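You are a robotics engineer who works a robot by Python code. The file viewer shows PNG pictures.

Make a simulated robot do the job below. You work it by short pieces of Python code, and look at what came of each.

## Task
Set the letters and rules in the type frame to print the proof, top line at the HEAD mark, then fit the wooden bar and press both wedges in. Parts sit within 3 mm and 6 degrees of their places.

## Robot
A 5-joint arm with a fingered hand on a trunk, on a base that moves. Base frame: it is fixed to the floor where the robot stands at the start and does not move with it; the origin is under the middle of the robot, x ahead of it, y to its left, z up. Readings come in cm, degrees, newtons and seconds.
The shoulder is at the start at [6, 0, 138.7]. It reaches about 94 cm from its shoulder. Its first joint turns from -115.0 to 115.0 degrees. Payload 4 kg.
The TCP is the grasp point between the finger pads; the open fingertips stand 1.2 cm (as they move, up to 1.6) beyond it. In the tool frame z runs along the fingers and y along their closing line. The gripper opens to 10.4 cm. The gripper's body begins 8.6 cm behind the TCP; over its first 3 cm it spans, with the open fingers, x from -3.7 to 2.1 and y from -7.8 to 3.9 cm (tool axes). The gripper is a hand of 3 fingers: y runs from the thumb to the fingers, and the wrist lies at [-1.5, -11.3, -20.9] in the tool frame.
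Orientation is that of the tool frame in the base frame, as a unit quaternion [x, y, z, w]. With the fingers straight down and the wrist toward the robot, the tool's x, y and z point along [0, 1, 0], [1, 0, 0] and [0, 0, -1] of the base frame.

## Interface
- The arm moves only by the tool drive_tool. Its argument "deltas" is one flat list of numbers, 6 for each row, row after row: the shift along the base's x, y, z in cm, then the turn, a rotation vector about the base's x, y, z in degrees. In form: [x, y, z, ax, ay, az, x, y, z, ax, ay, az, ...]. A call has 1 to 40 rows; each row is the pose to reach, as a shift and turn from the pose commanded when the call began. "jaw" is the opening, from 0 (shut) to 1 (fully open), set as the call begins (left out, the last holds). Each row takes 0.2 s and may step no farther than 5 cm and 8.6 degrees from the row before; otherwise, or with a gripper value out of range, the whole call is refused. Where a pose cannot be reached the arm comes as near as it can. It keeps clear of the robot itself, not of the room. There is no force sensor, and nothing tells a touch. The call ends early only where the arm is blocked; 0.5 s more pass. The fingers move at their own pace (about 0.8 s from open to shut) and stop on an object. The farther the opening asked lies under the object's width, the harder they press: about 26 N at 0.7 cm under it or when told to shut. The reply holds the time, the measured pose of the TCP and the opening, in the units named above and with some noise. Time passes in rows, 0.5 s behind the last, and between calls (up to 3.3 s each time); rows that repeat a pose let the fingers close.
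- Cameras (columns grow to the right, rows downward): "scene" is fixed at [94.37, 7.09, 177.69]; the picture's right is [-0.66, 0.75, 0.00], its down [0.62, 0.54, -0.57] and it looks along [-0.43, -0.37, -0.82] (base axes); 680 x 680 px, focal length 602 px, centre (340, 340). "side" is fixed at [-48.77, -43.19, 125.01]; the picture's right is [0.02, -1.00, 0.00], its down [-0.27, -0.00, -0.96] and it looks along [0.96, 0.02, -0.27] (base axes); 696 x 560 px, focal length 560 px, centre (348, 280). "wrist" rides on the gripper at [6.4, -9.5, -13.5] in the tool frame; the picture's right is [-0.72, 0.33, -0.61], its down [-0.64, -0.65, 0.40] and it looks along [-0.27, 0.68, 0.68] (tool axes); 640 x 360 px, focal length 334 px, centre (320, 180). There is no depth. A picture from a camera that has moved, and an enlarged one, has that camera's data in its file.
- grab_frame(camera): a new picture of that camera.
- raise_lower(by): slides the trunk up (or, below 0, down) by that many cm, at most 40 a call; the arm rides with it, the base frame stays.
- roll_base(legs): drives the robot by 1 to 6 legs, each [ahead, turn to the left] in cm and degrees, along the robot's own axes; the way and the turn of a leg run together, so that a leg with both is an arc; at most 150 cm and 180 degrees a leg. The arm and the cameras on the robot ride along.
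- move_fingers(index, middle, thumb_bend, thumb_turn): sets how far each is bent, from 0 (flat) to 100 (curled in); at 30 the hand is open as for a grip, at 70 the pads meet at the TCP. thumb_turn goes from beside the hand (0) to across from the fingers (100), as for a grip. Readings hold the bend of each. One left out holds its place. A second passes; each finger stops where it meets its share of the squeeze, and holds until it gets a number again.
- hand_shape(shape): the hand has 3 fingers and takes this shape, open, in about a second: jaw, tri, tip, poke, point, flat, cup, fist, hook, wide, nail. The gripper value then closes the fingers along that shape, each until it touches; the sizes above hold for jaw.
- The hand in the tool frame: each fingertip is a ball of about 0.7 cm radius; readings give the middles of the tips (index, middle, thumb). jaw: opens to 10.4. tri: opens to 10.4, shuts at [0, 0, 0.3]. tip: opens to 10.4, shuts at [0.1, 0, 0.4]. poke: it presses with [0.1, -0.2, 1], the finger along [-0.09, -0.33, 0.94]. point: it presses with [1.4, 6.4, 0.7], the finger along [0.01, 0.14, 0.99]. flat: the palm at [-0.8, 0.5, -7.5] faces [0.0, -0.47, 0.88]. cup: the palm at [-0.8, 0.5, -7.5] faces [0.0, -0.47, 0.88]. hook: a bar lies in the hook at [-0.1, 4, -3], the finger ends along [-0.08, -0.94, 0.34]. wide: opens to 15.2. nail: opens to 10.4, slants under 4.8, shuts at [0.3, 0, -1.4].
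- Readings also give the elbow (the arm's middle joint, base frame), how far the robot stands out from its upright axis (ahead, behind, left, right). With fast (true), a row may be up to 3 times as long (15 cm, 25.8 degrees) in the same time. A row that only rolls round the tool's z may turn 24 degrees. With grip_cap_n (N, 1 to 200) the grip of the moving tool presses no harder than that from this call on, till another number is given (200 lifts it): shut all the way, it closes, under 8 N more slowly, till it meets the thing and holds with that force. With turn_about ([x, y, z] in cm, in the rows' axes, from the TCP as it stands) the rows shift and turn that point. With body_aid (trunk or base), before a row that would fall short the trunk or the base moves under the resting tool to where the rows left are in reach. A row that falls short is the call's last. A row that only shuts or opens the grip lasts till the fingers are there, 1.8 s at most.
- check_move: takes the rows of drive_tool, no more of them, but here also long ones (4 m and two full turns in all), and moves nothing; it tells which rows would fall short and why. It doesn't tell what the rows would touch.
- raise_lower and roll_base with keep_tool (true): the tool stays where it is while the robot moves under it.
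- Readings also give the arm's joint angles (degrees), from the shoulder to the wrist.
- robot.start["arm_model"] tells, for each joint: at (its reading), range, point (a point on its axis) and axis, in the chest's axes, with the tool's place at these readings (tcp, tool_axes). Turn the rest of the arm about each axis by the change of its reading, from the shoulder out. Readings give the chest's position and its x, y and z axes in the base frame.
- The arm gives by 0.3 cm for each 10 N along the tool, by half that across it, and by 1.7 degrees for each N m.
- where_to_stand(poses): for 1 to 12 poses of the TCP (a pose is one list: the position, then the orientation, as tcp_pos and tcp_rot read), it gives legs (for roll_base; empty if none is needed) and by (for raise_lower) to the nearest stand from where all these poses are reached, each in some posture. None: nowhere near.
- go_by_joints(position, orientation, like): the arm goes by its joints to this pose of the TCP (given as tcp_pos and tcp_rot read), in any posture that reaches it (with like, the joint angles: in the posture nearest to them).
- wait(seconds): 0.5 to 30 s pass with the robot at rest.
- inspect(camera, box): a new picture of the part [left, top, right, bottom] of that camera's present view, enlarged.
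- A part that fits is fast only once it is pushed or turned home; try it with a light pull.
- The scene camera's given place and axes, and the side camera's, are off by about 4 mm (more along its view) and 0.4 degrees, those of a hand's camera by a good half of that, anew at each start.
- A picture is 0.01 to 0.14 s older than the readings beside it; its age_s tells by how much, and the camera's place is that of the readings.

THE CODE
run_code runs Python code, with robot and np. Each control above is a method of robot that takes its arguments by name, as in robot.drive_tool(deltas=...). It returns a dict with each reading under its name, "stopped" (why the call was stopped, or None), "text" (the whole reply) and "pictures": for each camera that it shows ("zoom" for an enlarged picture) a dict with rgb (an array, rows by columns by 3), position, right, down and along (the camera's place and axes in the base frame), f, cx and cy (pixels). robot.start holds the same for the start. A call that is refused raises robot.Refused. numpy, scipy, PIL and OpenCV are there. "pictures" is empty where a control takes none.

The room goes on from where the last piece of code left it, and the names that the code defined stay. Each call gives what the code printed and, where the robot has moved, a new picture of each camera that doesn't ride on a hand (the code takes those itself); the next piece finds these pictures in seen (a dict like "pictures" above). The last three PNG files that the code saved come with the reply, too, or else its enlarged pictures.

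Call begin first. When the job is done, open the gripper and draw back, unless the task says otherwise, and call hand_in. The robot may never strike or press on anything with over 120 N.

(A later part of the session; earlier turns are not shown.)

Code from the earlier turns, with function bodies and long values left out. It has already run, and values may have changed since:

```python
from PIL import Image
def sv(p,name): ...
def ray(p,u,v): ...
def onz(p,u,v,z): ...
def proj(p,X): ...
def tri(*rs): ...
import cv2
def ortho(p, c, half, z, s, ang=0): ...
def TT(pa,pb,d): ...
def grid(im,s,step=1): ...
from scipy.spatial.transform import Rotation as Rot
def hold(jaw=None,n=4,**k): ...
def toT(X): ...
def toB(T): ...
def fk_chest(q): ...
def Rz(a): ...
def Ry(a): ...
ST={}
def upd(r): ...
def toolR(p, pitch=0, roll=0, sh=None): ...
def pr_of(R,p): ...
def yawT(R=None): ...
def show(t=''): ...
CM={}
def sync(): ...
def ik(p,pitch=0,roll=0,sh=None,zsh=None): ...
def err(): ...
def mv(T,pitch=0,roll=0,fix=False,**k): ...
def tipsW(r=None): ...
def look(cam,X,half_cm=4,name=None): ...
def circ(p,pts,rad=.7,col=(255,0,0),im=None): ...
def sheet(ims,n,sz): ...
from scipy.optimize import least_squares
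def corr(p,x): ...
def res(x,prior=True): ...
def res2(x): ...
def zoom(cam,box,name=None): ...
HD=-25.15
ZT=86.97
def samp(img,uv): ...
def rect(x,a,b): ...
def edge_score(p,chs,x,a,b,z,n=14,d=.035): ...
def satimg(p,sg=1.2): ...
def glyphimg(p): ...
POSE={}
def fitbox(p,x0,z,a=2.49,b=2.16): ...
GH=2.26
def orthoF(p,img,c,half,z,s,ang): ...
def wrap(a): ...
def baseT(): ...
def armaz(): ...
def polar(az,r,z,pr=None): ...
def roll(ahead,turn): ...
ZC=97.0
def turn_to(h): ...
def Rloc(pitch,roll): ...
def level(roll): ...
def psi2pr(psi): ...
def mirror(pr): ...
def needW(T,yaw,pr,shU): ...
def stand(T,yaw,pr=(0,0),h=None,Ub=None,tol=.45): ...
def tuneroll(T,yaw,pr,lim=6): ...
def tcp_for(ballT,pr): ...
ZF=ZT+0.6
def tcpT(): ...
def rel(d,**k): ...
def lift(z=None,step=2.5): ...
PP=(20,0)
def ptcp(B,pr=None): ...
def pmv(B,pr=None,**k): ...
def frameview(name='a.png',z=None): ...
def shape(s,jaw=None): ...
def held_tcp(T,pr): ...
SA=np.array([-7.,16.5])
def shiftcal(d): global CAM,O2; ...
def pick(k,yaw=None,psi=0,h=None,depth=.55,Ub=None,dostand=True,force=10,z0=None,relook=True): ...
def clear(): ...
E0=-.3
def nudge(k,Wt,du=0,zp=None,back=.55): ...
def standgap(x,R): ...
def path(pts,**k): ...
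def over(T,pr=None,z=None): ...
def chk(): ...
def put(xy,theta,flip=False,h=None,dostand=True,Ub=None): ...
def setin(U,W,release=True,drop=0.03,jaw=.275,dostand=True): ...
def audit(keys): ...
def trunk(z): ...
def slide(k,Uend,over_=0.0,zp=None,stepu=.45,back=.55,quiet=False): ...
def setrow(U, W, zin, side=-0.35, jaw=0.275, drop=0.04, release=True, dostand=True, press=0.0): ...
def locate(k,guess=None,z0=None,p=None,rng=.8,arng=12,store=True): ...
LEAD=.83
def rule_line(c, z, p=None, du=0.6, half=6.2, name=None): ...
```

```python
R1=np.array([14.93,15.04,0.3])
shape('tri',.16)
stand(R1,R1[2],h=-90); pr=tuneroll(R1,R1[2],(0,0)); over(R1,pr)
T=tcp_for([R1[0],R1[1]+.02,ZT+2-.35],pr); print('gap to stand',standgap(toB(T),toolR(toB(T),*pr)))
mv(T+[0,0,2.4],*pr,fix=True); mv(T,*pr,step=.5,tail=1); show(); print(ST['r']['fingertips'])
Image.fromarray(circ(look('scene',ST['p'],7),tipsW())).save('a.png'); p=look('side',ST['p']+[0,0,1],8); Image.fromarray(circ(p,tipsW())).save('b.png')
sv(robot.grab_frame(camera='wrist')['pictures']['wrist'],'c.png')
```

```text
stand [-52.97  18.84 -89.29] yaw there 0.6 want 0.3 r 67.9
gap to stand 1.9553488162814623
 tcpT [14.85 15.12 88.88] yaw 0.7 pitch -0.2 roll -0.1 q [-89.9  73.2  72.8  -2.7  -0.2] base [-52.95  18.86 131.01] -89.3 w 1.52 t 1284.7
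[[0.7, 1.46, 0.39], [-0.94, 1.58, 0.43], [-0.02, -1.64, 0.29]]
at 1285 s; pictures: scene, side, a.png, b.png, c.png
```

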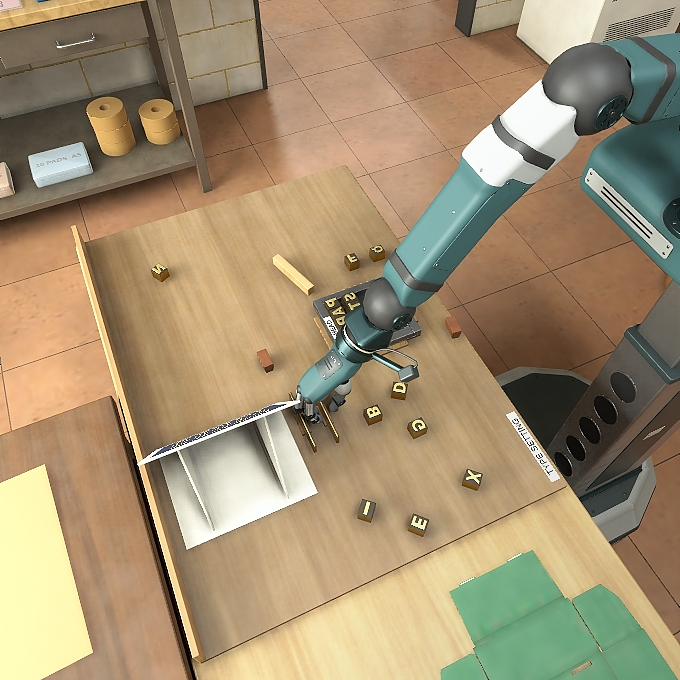

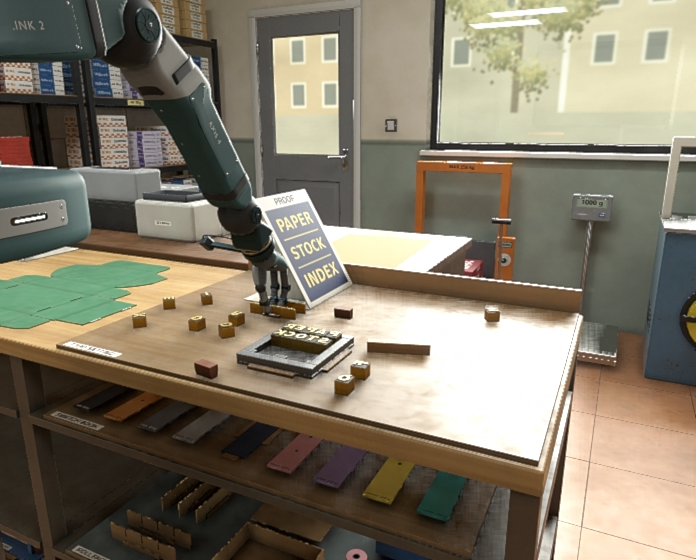

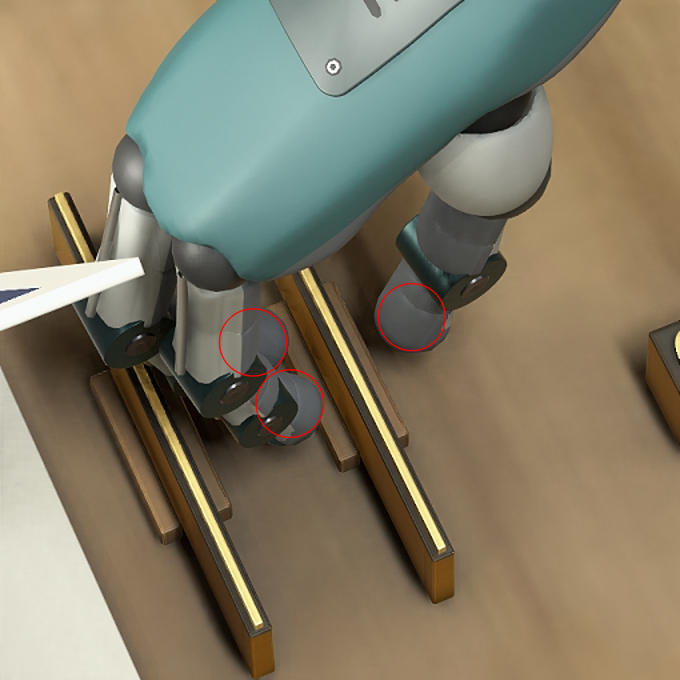

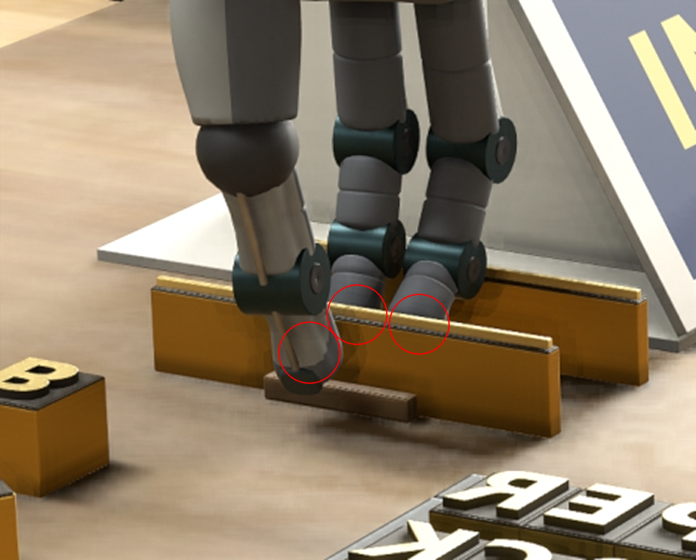

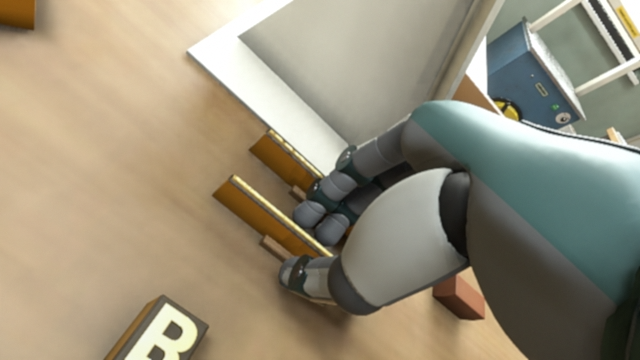

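```python
upd(hold(0,6,grip_cap_n=10)); show(); print(ST['r']['fingertips'])
print(rule_line(R1,ZT+GH)); a=ST['lastpic']
rel([0,0,1.5],step=.3,tail=1); show(); print(ST['r']['fingertips'])
print(rule_line(R1,ZT+GH+1.5)); a2=ST['lastpic']
sheet([a['rgb'],a2['rgb']],2,(680,680)).save('a.png'); sv(look('side',ST['p']+[0,0,-1],7),'b.png')
```

```text
tcpT [14.89 15.1  88.88] yaw 0.7 pitch -0.2 roll -0.2 q [-89.8  73.2  72.8  -2.8  -0.2] base [-52.93  18.85 131.01] -89.3 w 0.04 t 1286.5
[[0.93, 0.71, 0.48], [-0.87, 0.7, 0.4], [0.01, -0.75, 0.32]]
{'wl': np.float64(20.44), 'wr': np.float64(13.42), 'u': np.float64(14.82), 'ang': np.float64(0.4), 'n': 7.02, 'th': 0.16}
 tcpT [14.82 14.99 90.49] yaw 0.8 pitch -0.3 roll -0.4 q [-89.8  71.   74.5  -2.3  -0.2] base [-52.96  18.86 131.01] -89.3 w 0.04 t 1287.9
[[0.89, 0.6, 0.53], [-0.87, 0.7, 0.4], [0.01, -0.75, 0.32]]
{'wl': np.float64(20.34), 'wr': np.float64(13.3), 'u': np.float64(14.81), 'ang': np.float64(3.95), 'n': 7.04, 'th': 0.16}
at 1288 s; pictures: scene, side, a.png, b.png
```

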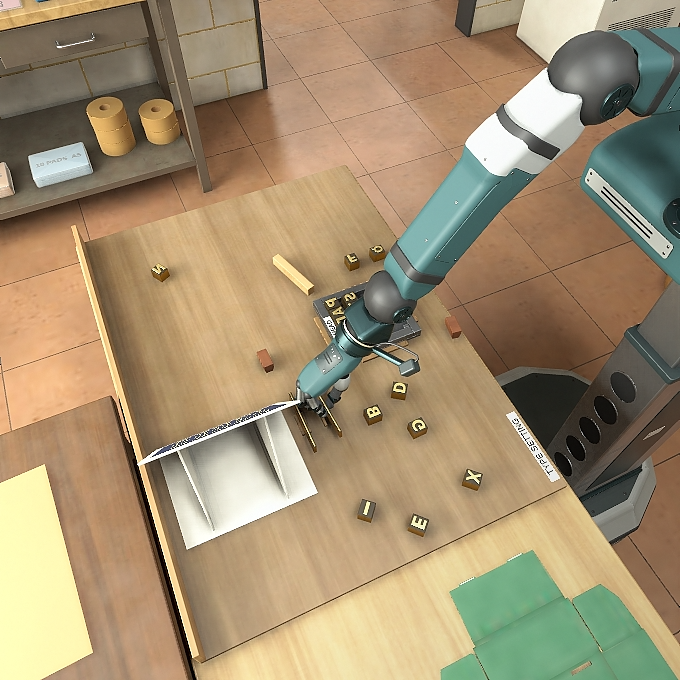

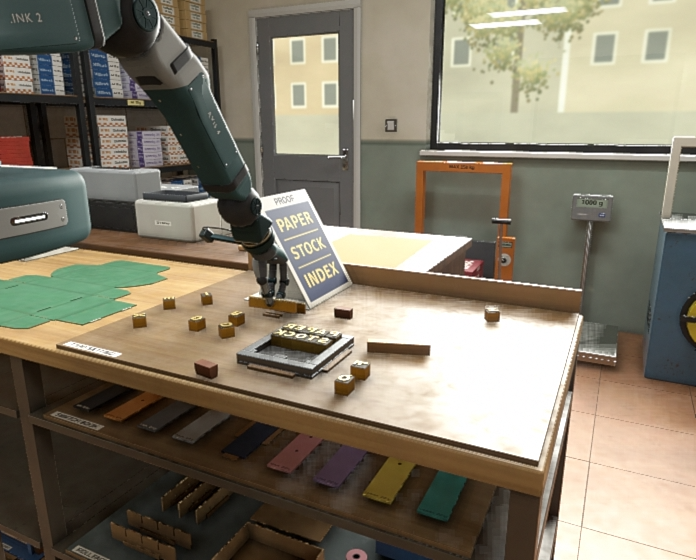

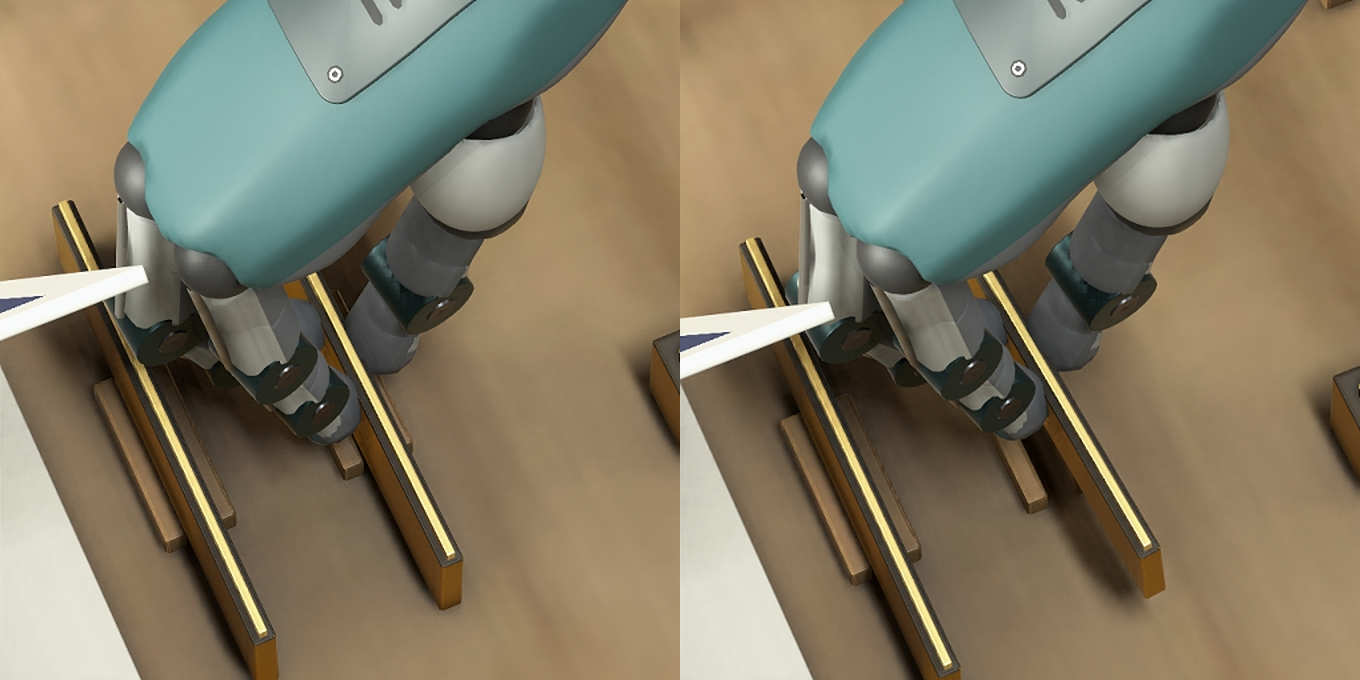

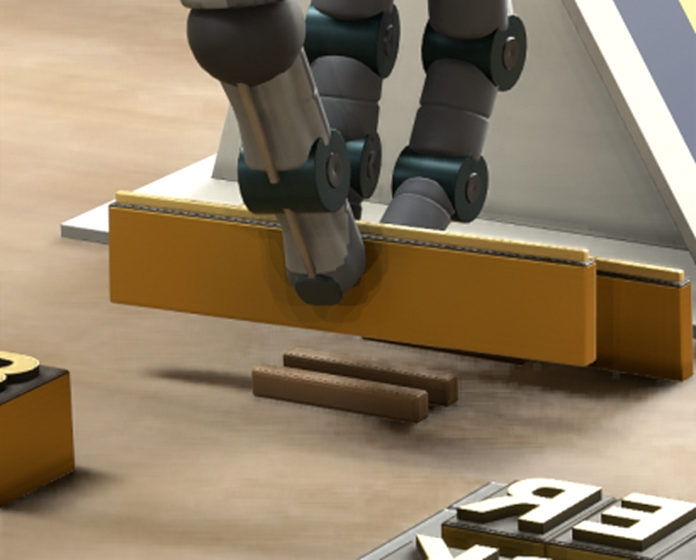

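```python
rel([-1.5,0,2],step=.7); a,r=armaz(); polar(a,58,ZC-1)
US=3.09
stand([US,0],-3.3,h=-90); pr=tuneroll([US,0],-3.3,(0,0)); over([US+.1,0],pr)
DZ=1.96   # TCP height over the rule's foot
mv([US,0,ZF+3.0+DZ],pr[0]+2,pr[1],fix=True); show()
def boxpts(x,L,Tk,H):
    # x: U,W,z of the foot's middle, yaw, roll (about U), lean (about W)
    R=Rot.from_euler('zxy',[x[3],x[4],x[5]],degrees=True).as_matrix()
    return np.array([np.array(x[:3])+R@[a*Tk/2,b*L/2,c*H] for a in(-1,1) for b in(-1,1) for c in(0,1)])
ED=[(0,1),(2,3),(4,5),(6,7),(0,2),(1,3),(4,6),(5,7),(0,4),(1,5),(2,6),(3,7)]
def wire(p,pts,im=None,col=(255,0,0)):
    im=p['rgb'].copy() if im is None else im; uv=(proj(p,toB(pts))-.5)*16
    for i,j in ED: cv2.line(im,tuple(int(v) for v in uv[i]),tuple(int(v) for v in uv[j]),col,1,cv2.LINE_AA,4)
    return im
print(rule_line([US,0],ZF+3+GH,du=.7)); pa=ST['lastpic']; pb=look('side',toB([US,0,ZF+3]),7.5)
bx=boxpts([US,0,ZF+3,0,0,0],11,.5,2)
Image.fromarray(wire(pa,bx)).save('a.png'); Image.fromarray(wire(pb,bx)).save('b.png')
```

```text
stand [-52.81   7.81 -89.36] yaw there -3.4 want -3.3 r 55.9
 tcpT [ 3.17 -0.01 92.54] yaw -3.3 pitch 2.0 roll -0.2 q [-85.9  57.4 106.7 -23.   -0.2] base [-52.85   7.83 130.93] -89.4 w 0.04 t 1295.3
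{'wl': np.float64(5.42), 'wr': np.float64(-0.32), 'u': np.float64(3.13), 'ang': np.float64(-0.34), 'n': 2.86, 'th': 0.22}
at 1295 s; pictures: scene, side, a.png, b.png
```

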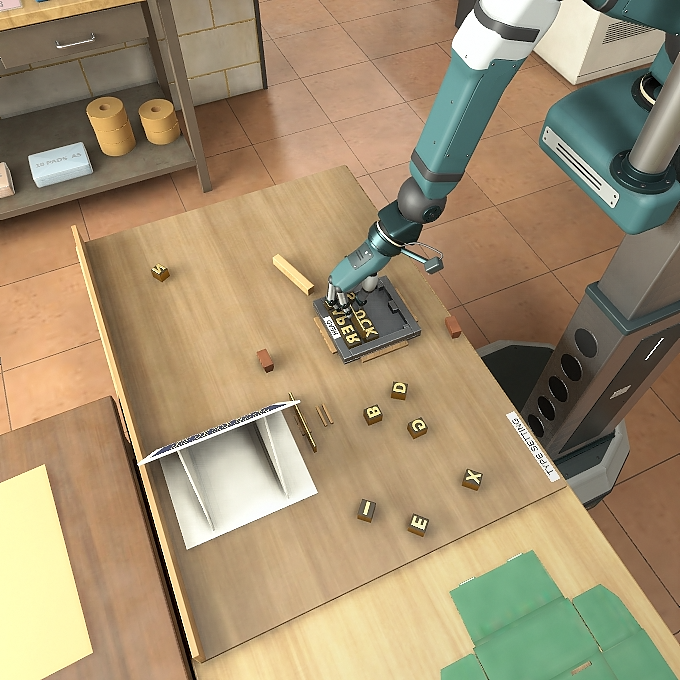

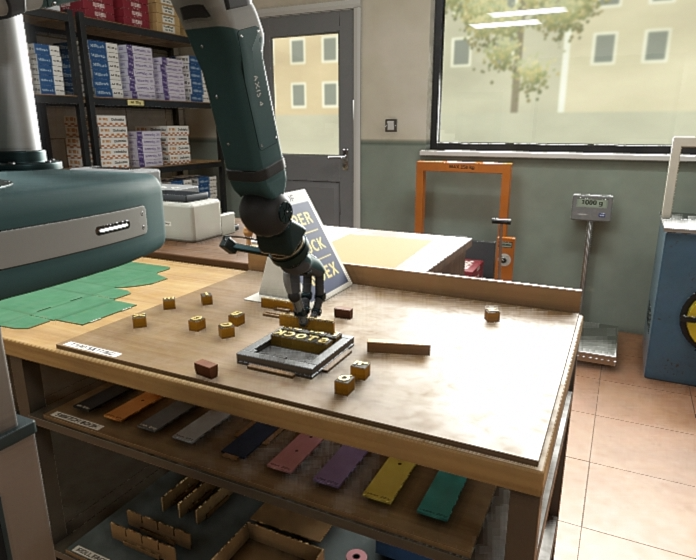

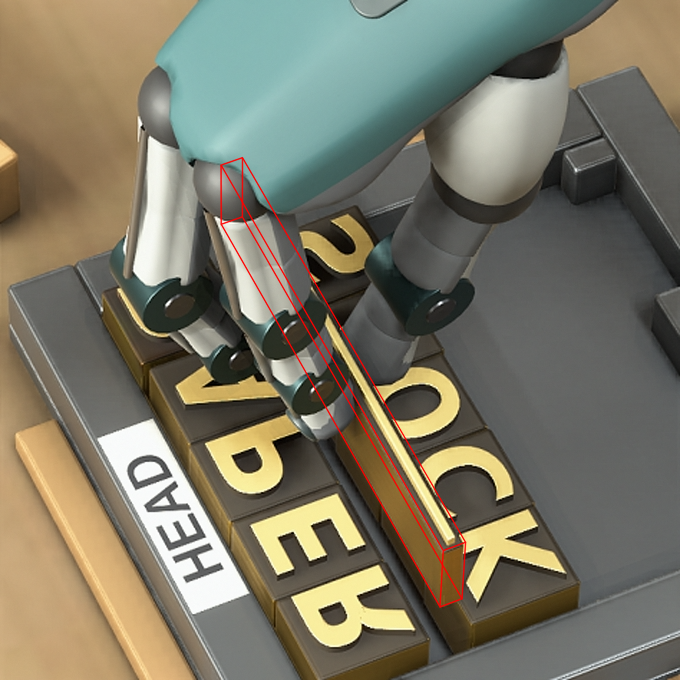

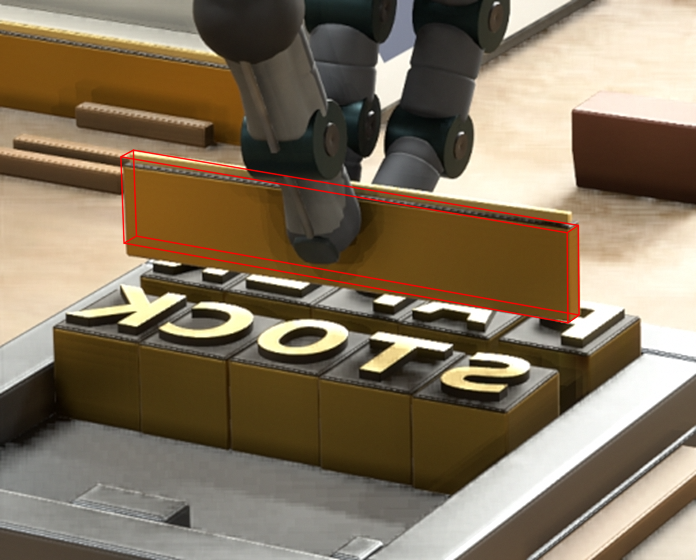

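```python
def lbox(k): x=POSE[k]; return boxpts([x[0],x[1],ZF,x[2],0,0],2.2,2.5,2)
def ends(U,z,L=11,Tk=.5,H=2,W=0,ks=('K','S'),x=None):
    bx=boxpts([U,W,z,0,0,0] if x is None else x,L,Tk,H); out=[]; ps=[]
    for cam,w in (('scene',5.2),('side',5.0),('side',-5.0)):
        p=look(cam,toB([U-.3,W+w,z+.3]),3.2 if cam=='side' else 2.6); im=wire(p,bx)
        for k in ks: wire(p,lbox(k),im,(0,255,255))
        out.append(cv2.copyMakeBorder(im,0,680-im.shape[0],0,0,0)); ps.append(p)
    Image.fromarray(np.hstack(out)).save('a.png'); return ps
ps=ends(US,ZF+3); print([p['rgb'].shape for p in ps])
```

```text
[(680, 680, 3), (560, 696, 3), (560, 696, 3)]
at 1295 s; pictures: none, as the robot has not moved
```

View /workdir/runs/start0/a.png

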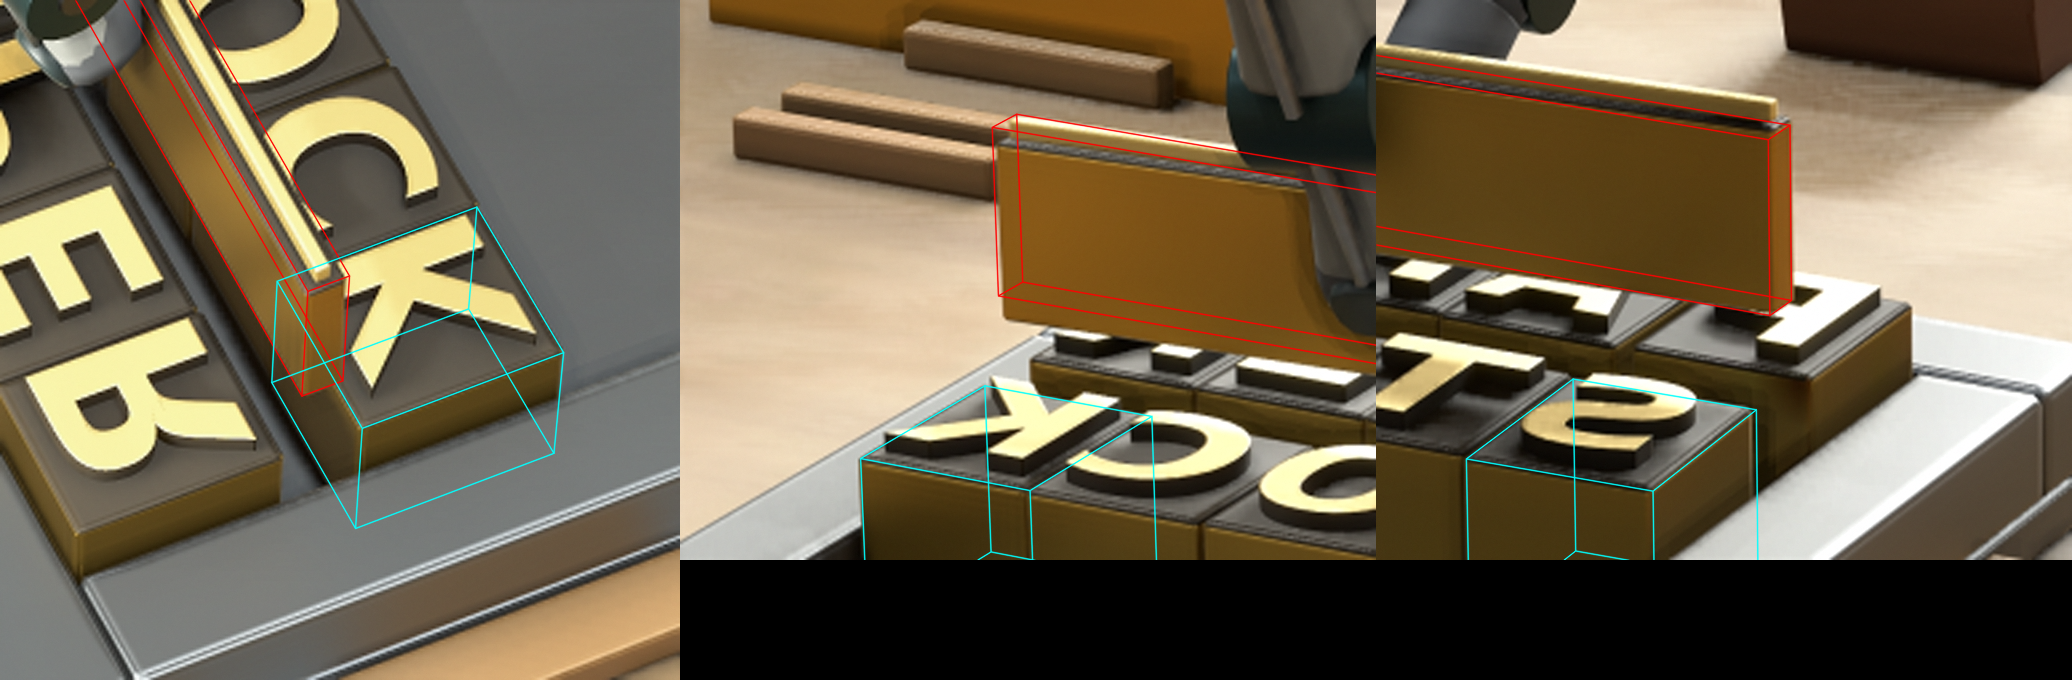

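```python
def fitcorners(obs,x0,L,Tk,H,freeL=True):
    # obs: (picture, (a,b,c) corner signs, pixel)
    def f(y):
        pts=boxpts(y[:6],y[6],Tk,H); o=[]
        for p,(a,b,c),uv in obs:
            X=toB(pts[(a>0)*4+(b>0)*2+c]); o+=list((proj(p,X)-uv)*((X-p['position'])@p['along'])/p['f'])
        return o+[(y[6]-L)*(.1 if freeL else 10)]
    r=least_squares(f,np.r_[x0,L]); return r.x,np.abs(r.fun).max()
obs=[(ps[0],(1,1,1),(306,294)),(ps[0],(-1,1,1),(346,279)),(ps[0],(1,1,0),(305,395)),(ps[0],(-1,1,0),(345,381)),(ps[1],(-1,1,1),(319,146)),(ps[1],(-1,1,0),(324,319)),(ps[2],(-1,-1,1),(394,135)),(ps[2],(-1,-1,0),(397,314)),(ps[2],(1,-1,1),(414,122))]
print(fitcorners(obs,[US,0,ZF+3,0,0,0],11,.5,2))
def f2(y,obs):
    pts=boxpts(y[:6],10.95,.5,2); o=[]
    for p,(a,b,c),uv in obs:
        X=toB(pts[(a>0)*4+(b>0)*2+c]); o+=list((proj(p,X)-uv)*((X-p['position'])@p['along'])/p['f'])
    return o
r=least_squares(f2,[US,0,ZF+3,0,0,0],args=(obs,)); print(r.x,np.abs(r.fun).max())
```

```text
(array([ 3.05, -0.07, 90.47,  0.59, -1.19,  2.04, 10.88]), np.float64(0.02377702384477899))
[ 2.98 -0.12 90.5  -0.12 -1.44  2.14] 0.02582723443794797
at 1295 s; pictures: none, as the robot has not moved
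```

```python
c=tcpT()+[0.03,.08,0]; mv(c,CM['pr'][0]+1.5,CM['pr'][1],tail=1)
rel([0,0,-.7],step=.25,tail=1); rel([0,0,-.6],step=.15,tail=1); show(); print(ST['r']['fingertips'])
def ends(U,z,L=10.92,Tk=.5,H=2,W=0,ks=(),x=None):
    bx=boxpts([U,W,z,0,0,0] if x is None else x,L,Tk,H); ps=[]
    for n,(cam,w) in zip('abc',(('scene',L/2-.3),('side',L/2-.5),('side',-L/2+.5))):
        p=look(cam,toB([U-.3,W+w,z+.8]),3.2 if cam=='side' else 2.8); im=wire(p,bx)
        for k in ks: wire(p,lbox(k),im,(0,255,255))
        Image.fromarray(im).save(n+'.png'); ps.append(p)
    return ps
ps=ends(US,ZF+1.6)
```

```text
tcpT [ 3.22 -0.07 91.2 ] yaw -3.4 pitch 3.5 roll -0.1 q [-85.9  59.6 106.4 -26.5  -0.2] base [-52.85   7.83 130.93] -89.4 w 0.04 t 1298.1
[[0.83, 0.6, 0.52], [-0.75, 0.74, 0.48], [-0.05, -0.96, 0.27]]
at 1298 s; pictures: scene, side, a.png, b.png, c.png
```

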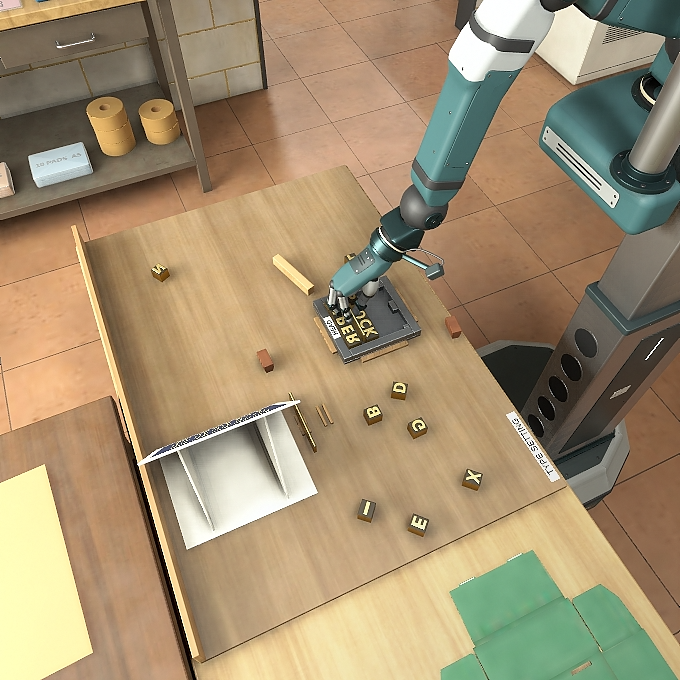

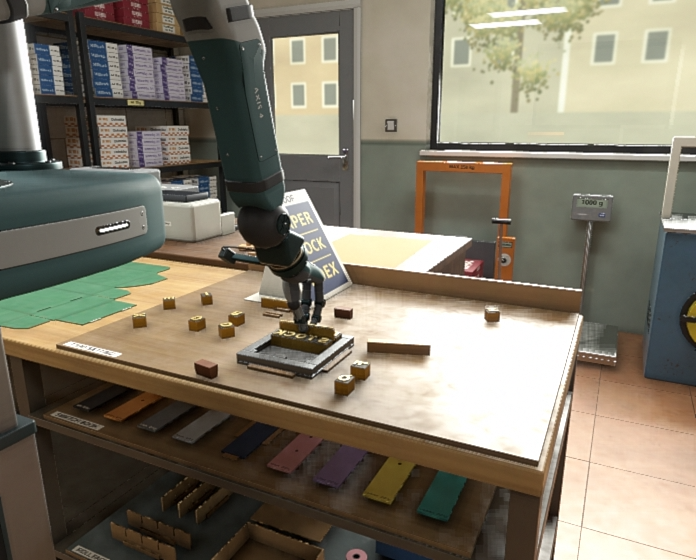

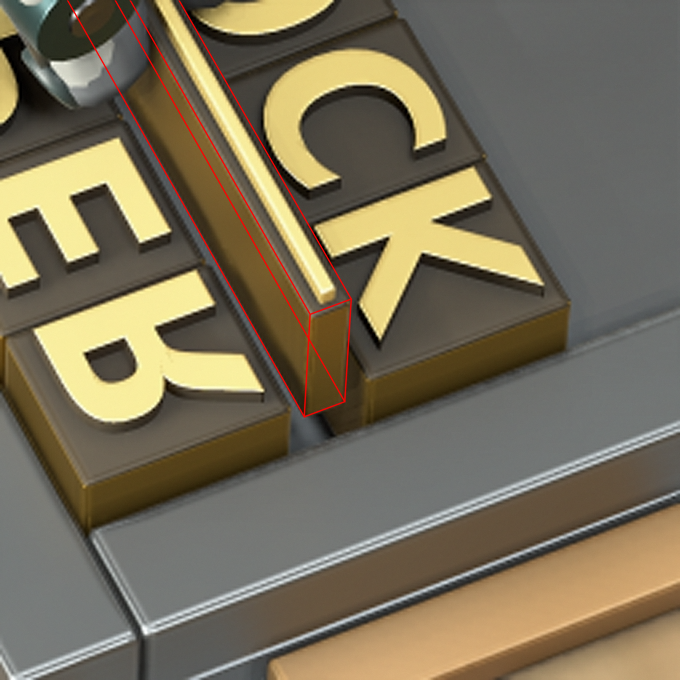

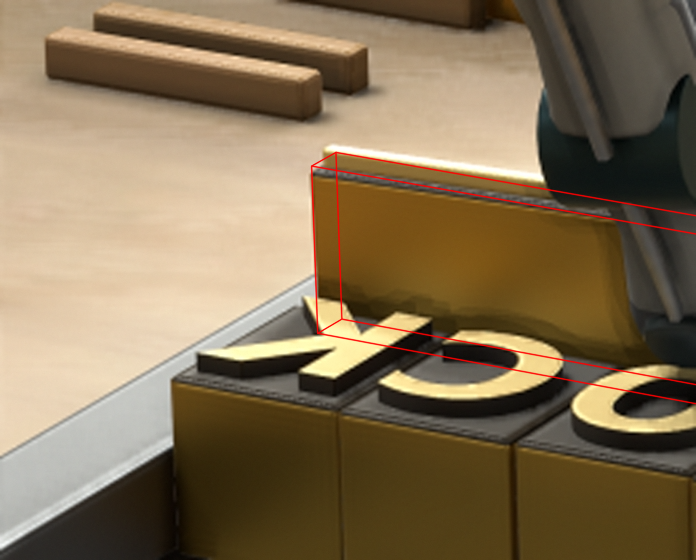

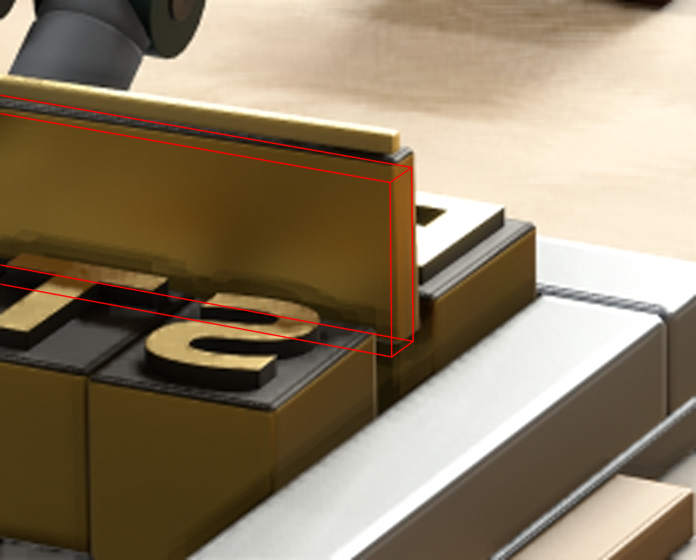

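```python
rel([0,.04,-.08],tail=1)
upd(hold(.11,5)); print(ST['r']['fingertips']); lift(94); clear(); p=frameview(); sv(look('side',toB([2,0,89]),8),'b.png')
```

```text
[[0.88, 1.32, 0.48], [-0.91, 1.29, 0.39], [-0.02, -1.43, 0.34]]
at 1304 s; pictures: scene, side, a.png, b.png
```

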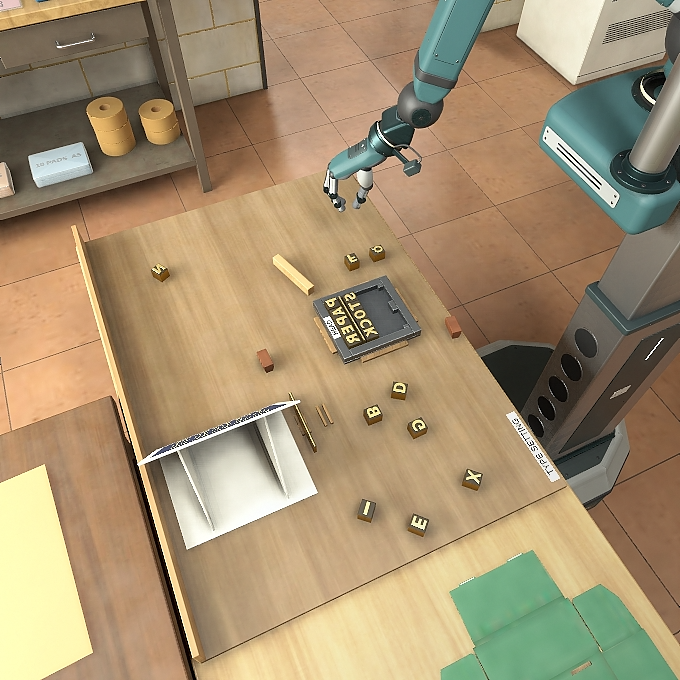

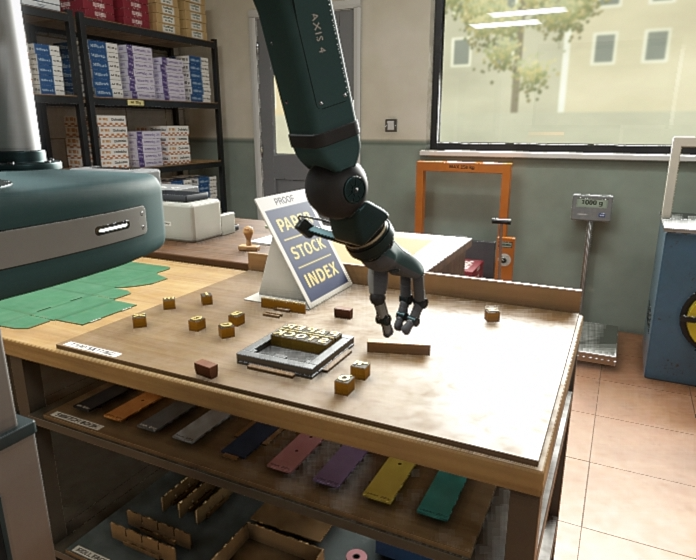

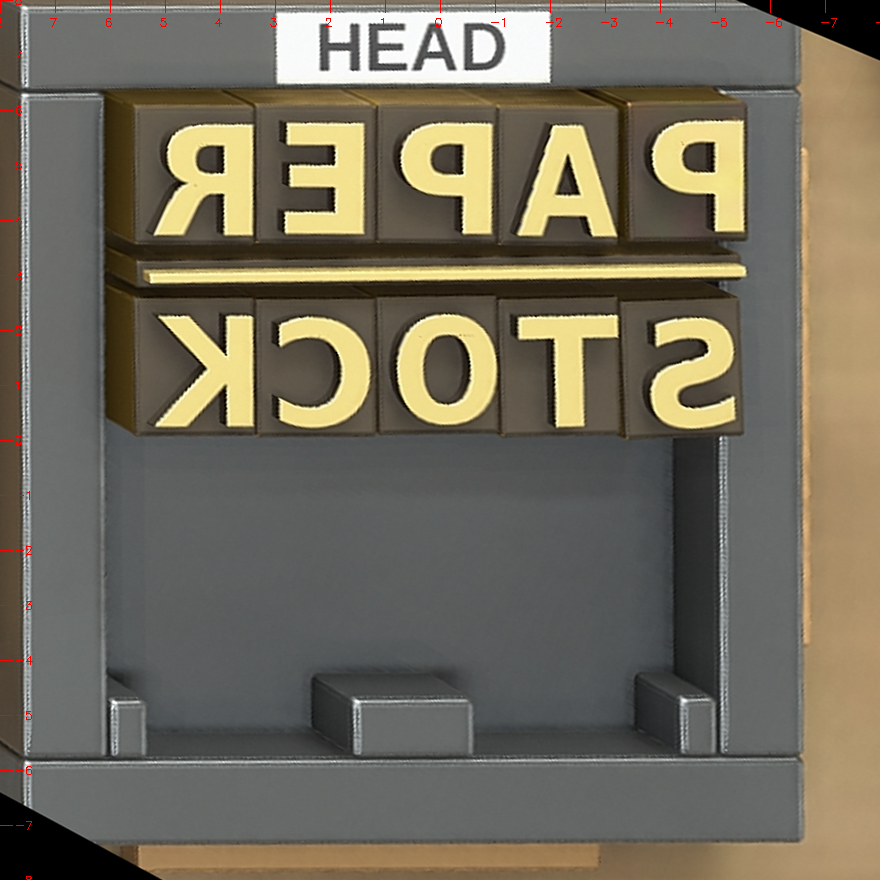

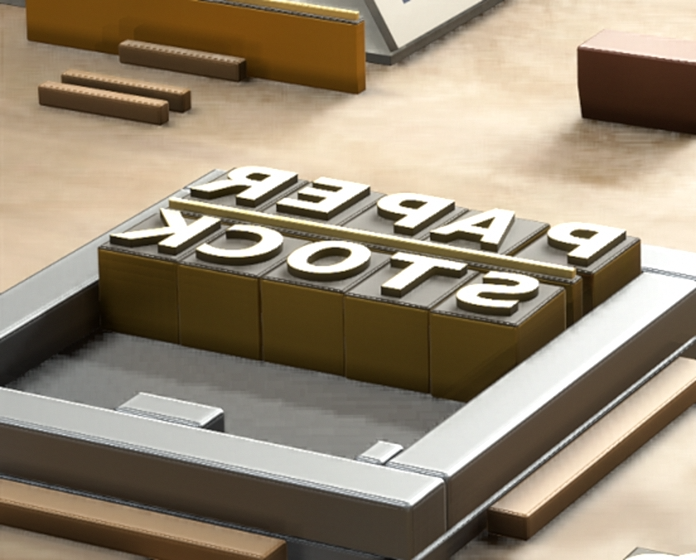

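```python
def firm(k,Uend,ov=.2,zp=None,wlim=(-4.95,4.65)):
    zp=ZF+1.05 if zp is None else zp
    shape('poke'); x,s=locate(k,z0=ZF); u=x[0]-1.25-LEAD; w=float(np.clip(x[1]+E0+np.clip(x[2]*.08,-.3,.3),*wlim))
    pmv([u-.45,w,92.0],fix=True); pmv([u-.45,w,zp],step=.7)
    pmv([Uend-1.25-LEAD+ov,w,zp],step=.12,tail=1); y=locate(k,z0=ZF,store=False); f=ST['r']['fingertips'][0]
    pmv([Uend-1.25-LEAD-.4,w,zp],step=.3); lift(92.5); print(k,'pressed',y,f,'after',locate(k,z0=ZF))
stand([0,0],0,h=-90); over([-2,0],PP)
for k in ('O','C','T','K','S'): firm(k,1.83)
clear(); frameview()
for k in ('P2','A','P1','E1','R','S','T','O','C','K'): print(k,locate(k,z0=ZF))
print(rule_line([3.35,0],ZF+GH,du=.25))
```

```text
stand [-52.88   4.36 -89.35] yaw there 0.1 want 0.0 r 52.8
O pressed (array([ 1.8 ,  0.06, -0.18]), 0.98) [0.3, -0.31, 0.22] after (array([1.81, 0.05, 0.65]), 0.98)
C pressed (array([1.8 , 2.26, 0.25]), 0.98) [0.23, -0.03, 0.21] after (array([1.8 , 2.26, 0.24]), 0.98)
T pressed (array([ 1.82, -2.16,  0.05]), 0.97) [0.38, -0.27, 0.15] after (array([ 1.82, -2.16,  0.09]), 0.97)
K pressed (array([1.79, 4.45, 0.18]), 0.99) [0.12, -0.01, 0.26] after (array([1.79, 4.45, 0.13]), 0.99)
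S pressed (array([ 1.81, -4.41, -0.78]), 0.96) [0.2, -0.14, 0.34] after (array([ 1.81, -4.41, -0.75]), 0.96)
P2 (array([ 4.87, -4.51,  0.27]), 0.97)
A (array([ 4.86, -2.15,  0.29]), 0.97)
P1 (array([4.86, 0.05, 0.56]), 0.98)
E1 (array([4.85, 2.27, 0.03]), 0.97)
R (array([4.83, 4.46, 0.37]), 0.97)
S (array([ 1.81, -4.41, -0.74]), 0.96)
T (array([ 1.82, -2.16,  0.02]), 0.97)
O (array([1.81, 0.05, 0.24]), 0.98)
C (array([1.8 , 2.26, 0.1 ]), 0.98)
K (array([1.79, 4.45, 0.13]), 0.99)
{'wl': np.float64(5.42), 'wr': np.float64(-5.38), 'u': np.float64(3.35), 'ang': np.float64(0.28), 'n': 10.8, 'th': 0.18}
at 1357 s; pictures: scene, side, a.png
```

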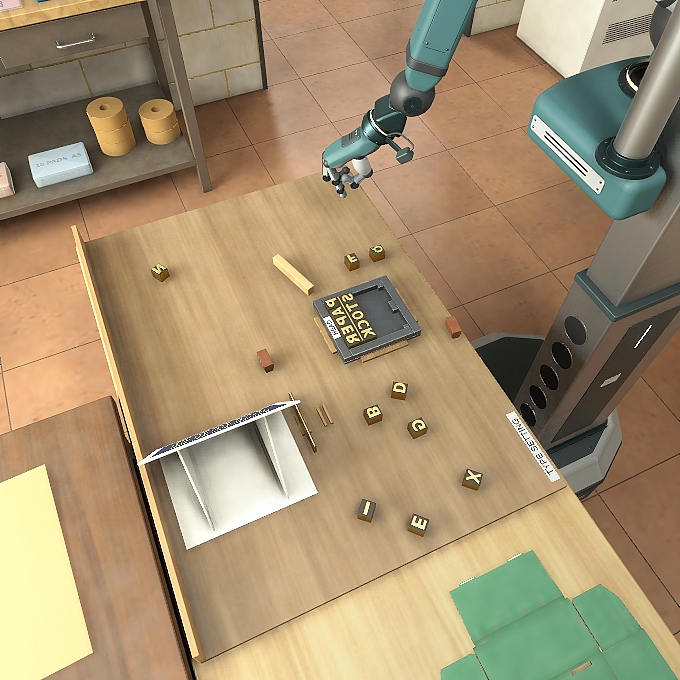

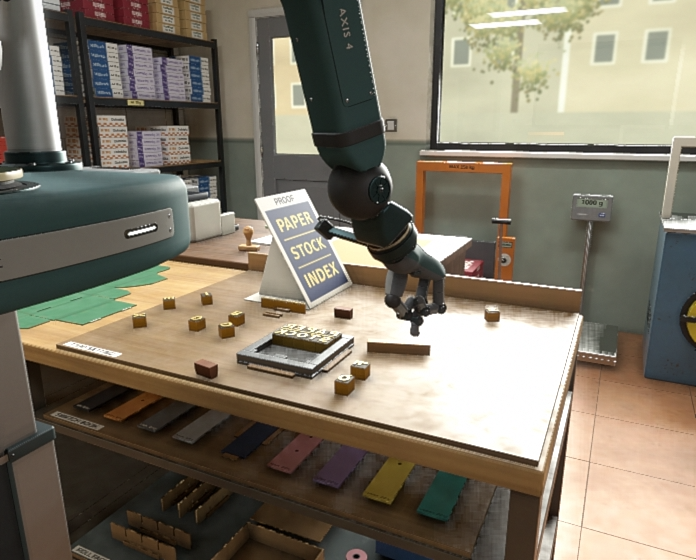

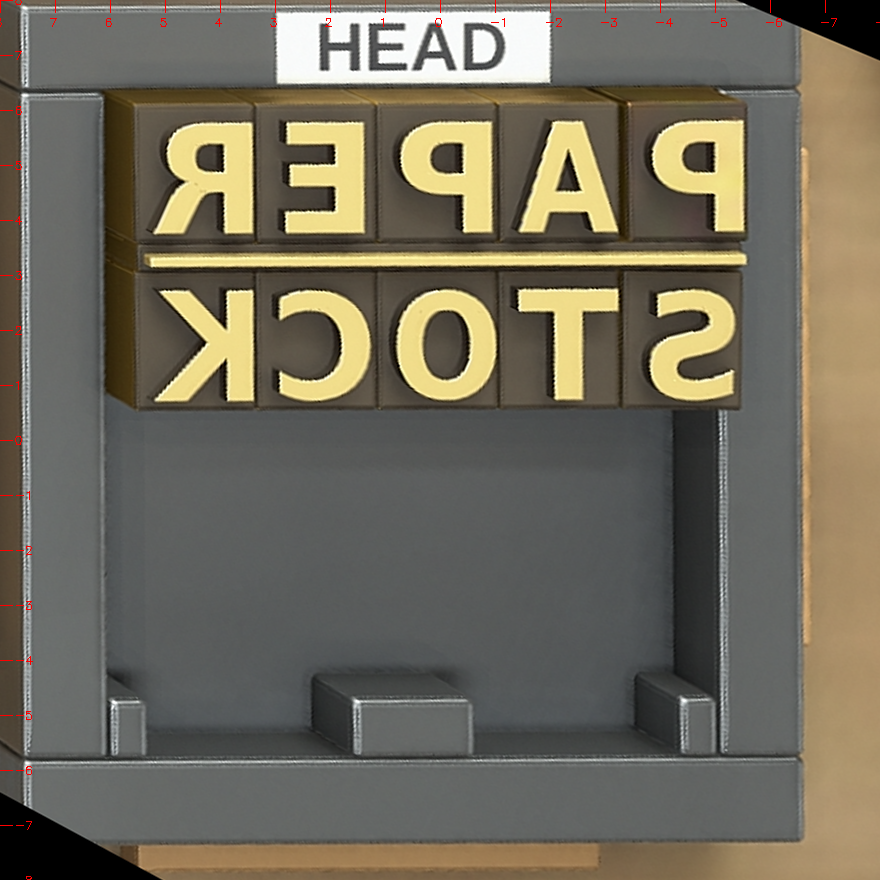

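```python
p=look('scene',toB([-5.5,0,88.5]),2.5); q=look('side',toB([-5.5,0,88.5]),2.5); sv(p,'c.png')
shape('tip',.37)
pick('X',-44,psi=-12,h=-90)
put(SA,-6,flip=True,h=-90)
pick('X',h=-90,depth=.42)
setrow(-2.5,4.49,.9,side=-.3,drop=.35,release=False)
sv(look('scene',toB([-2.5,3,89.5]),5),'a.png'); sv(look('side',ST['p']+[0,0,-.5],5),'b.png'); print(toT(tipsW()))
```

```text
before X (array([ -1.51,  35.23, 135.48]), 0.96)
stand [-53.62  71.21 -89.29] yaw there -44.2 want -44.5 r 60.1
gripped X [ -1.45  35.17 135.13] 0.96 w 2.13 b [-0.26  0.06  1.73] dth 179.7 pr [ 1.02 15.45] [0.05, 1.7, 0.36] [0.01, -1.81, 0.32]
stand [-52.9   19.44 -89.21] yaw there 174.5 want 174.3 r 45.9
put X expected [-7.  16.5 -6.1] seen (array([-6.83, 16.41, -5.5 ]), 0.96)
before X (array([-6.83, 16.41, -5.5 ]), 0.96)
stand [-52.99  25.2  -89.22] yaw there -5.3 want -5.5 r 46.2
gripped X [-6.85 16.44 -5.47] 0.95 w 1.91 b [ 0.   -0.04  1.89] dth 0.2 pr [0.   0.17] [0.0, 1.49, 0.42] [-0.03, -1.96, 0.25]
stand [-52.87   9.15 -89.27] yaw there -0.2 want -0.2 r 50.3
  h2.6 [-2.61  4.2   0.08] 0.95;  h2.6 [-2.59  4.16 -0.06] 0.95;
  h0.9 [-2.53  4.26  0.01] 0.95;
  h0.9 [-2.48  4.33 -0.  ] 0.95;  h0.9 [-2.48  4.55  0.03] 0.94;
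  h0.6 [-2.52  4.48  0.09] 0.95;
  h0.3 [-2.52  4.5   0.12] 0.95;
[[-0.94  4.54 89.44]
 [-2.69  3.7  95.64]
 [-4.39  4.51 89.62]]
at 1429 s; pictures: scene, side, c.png, a.png, b.png
```

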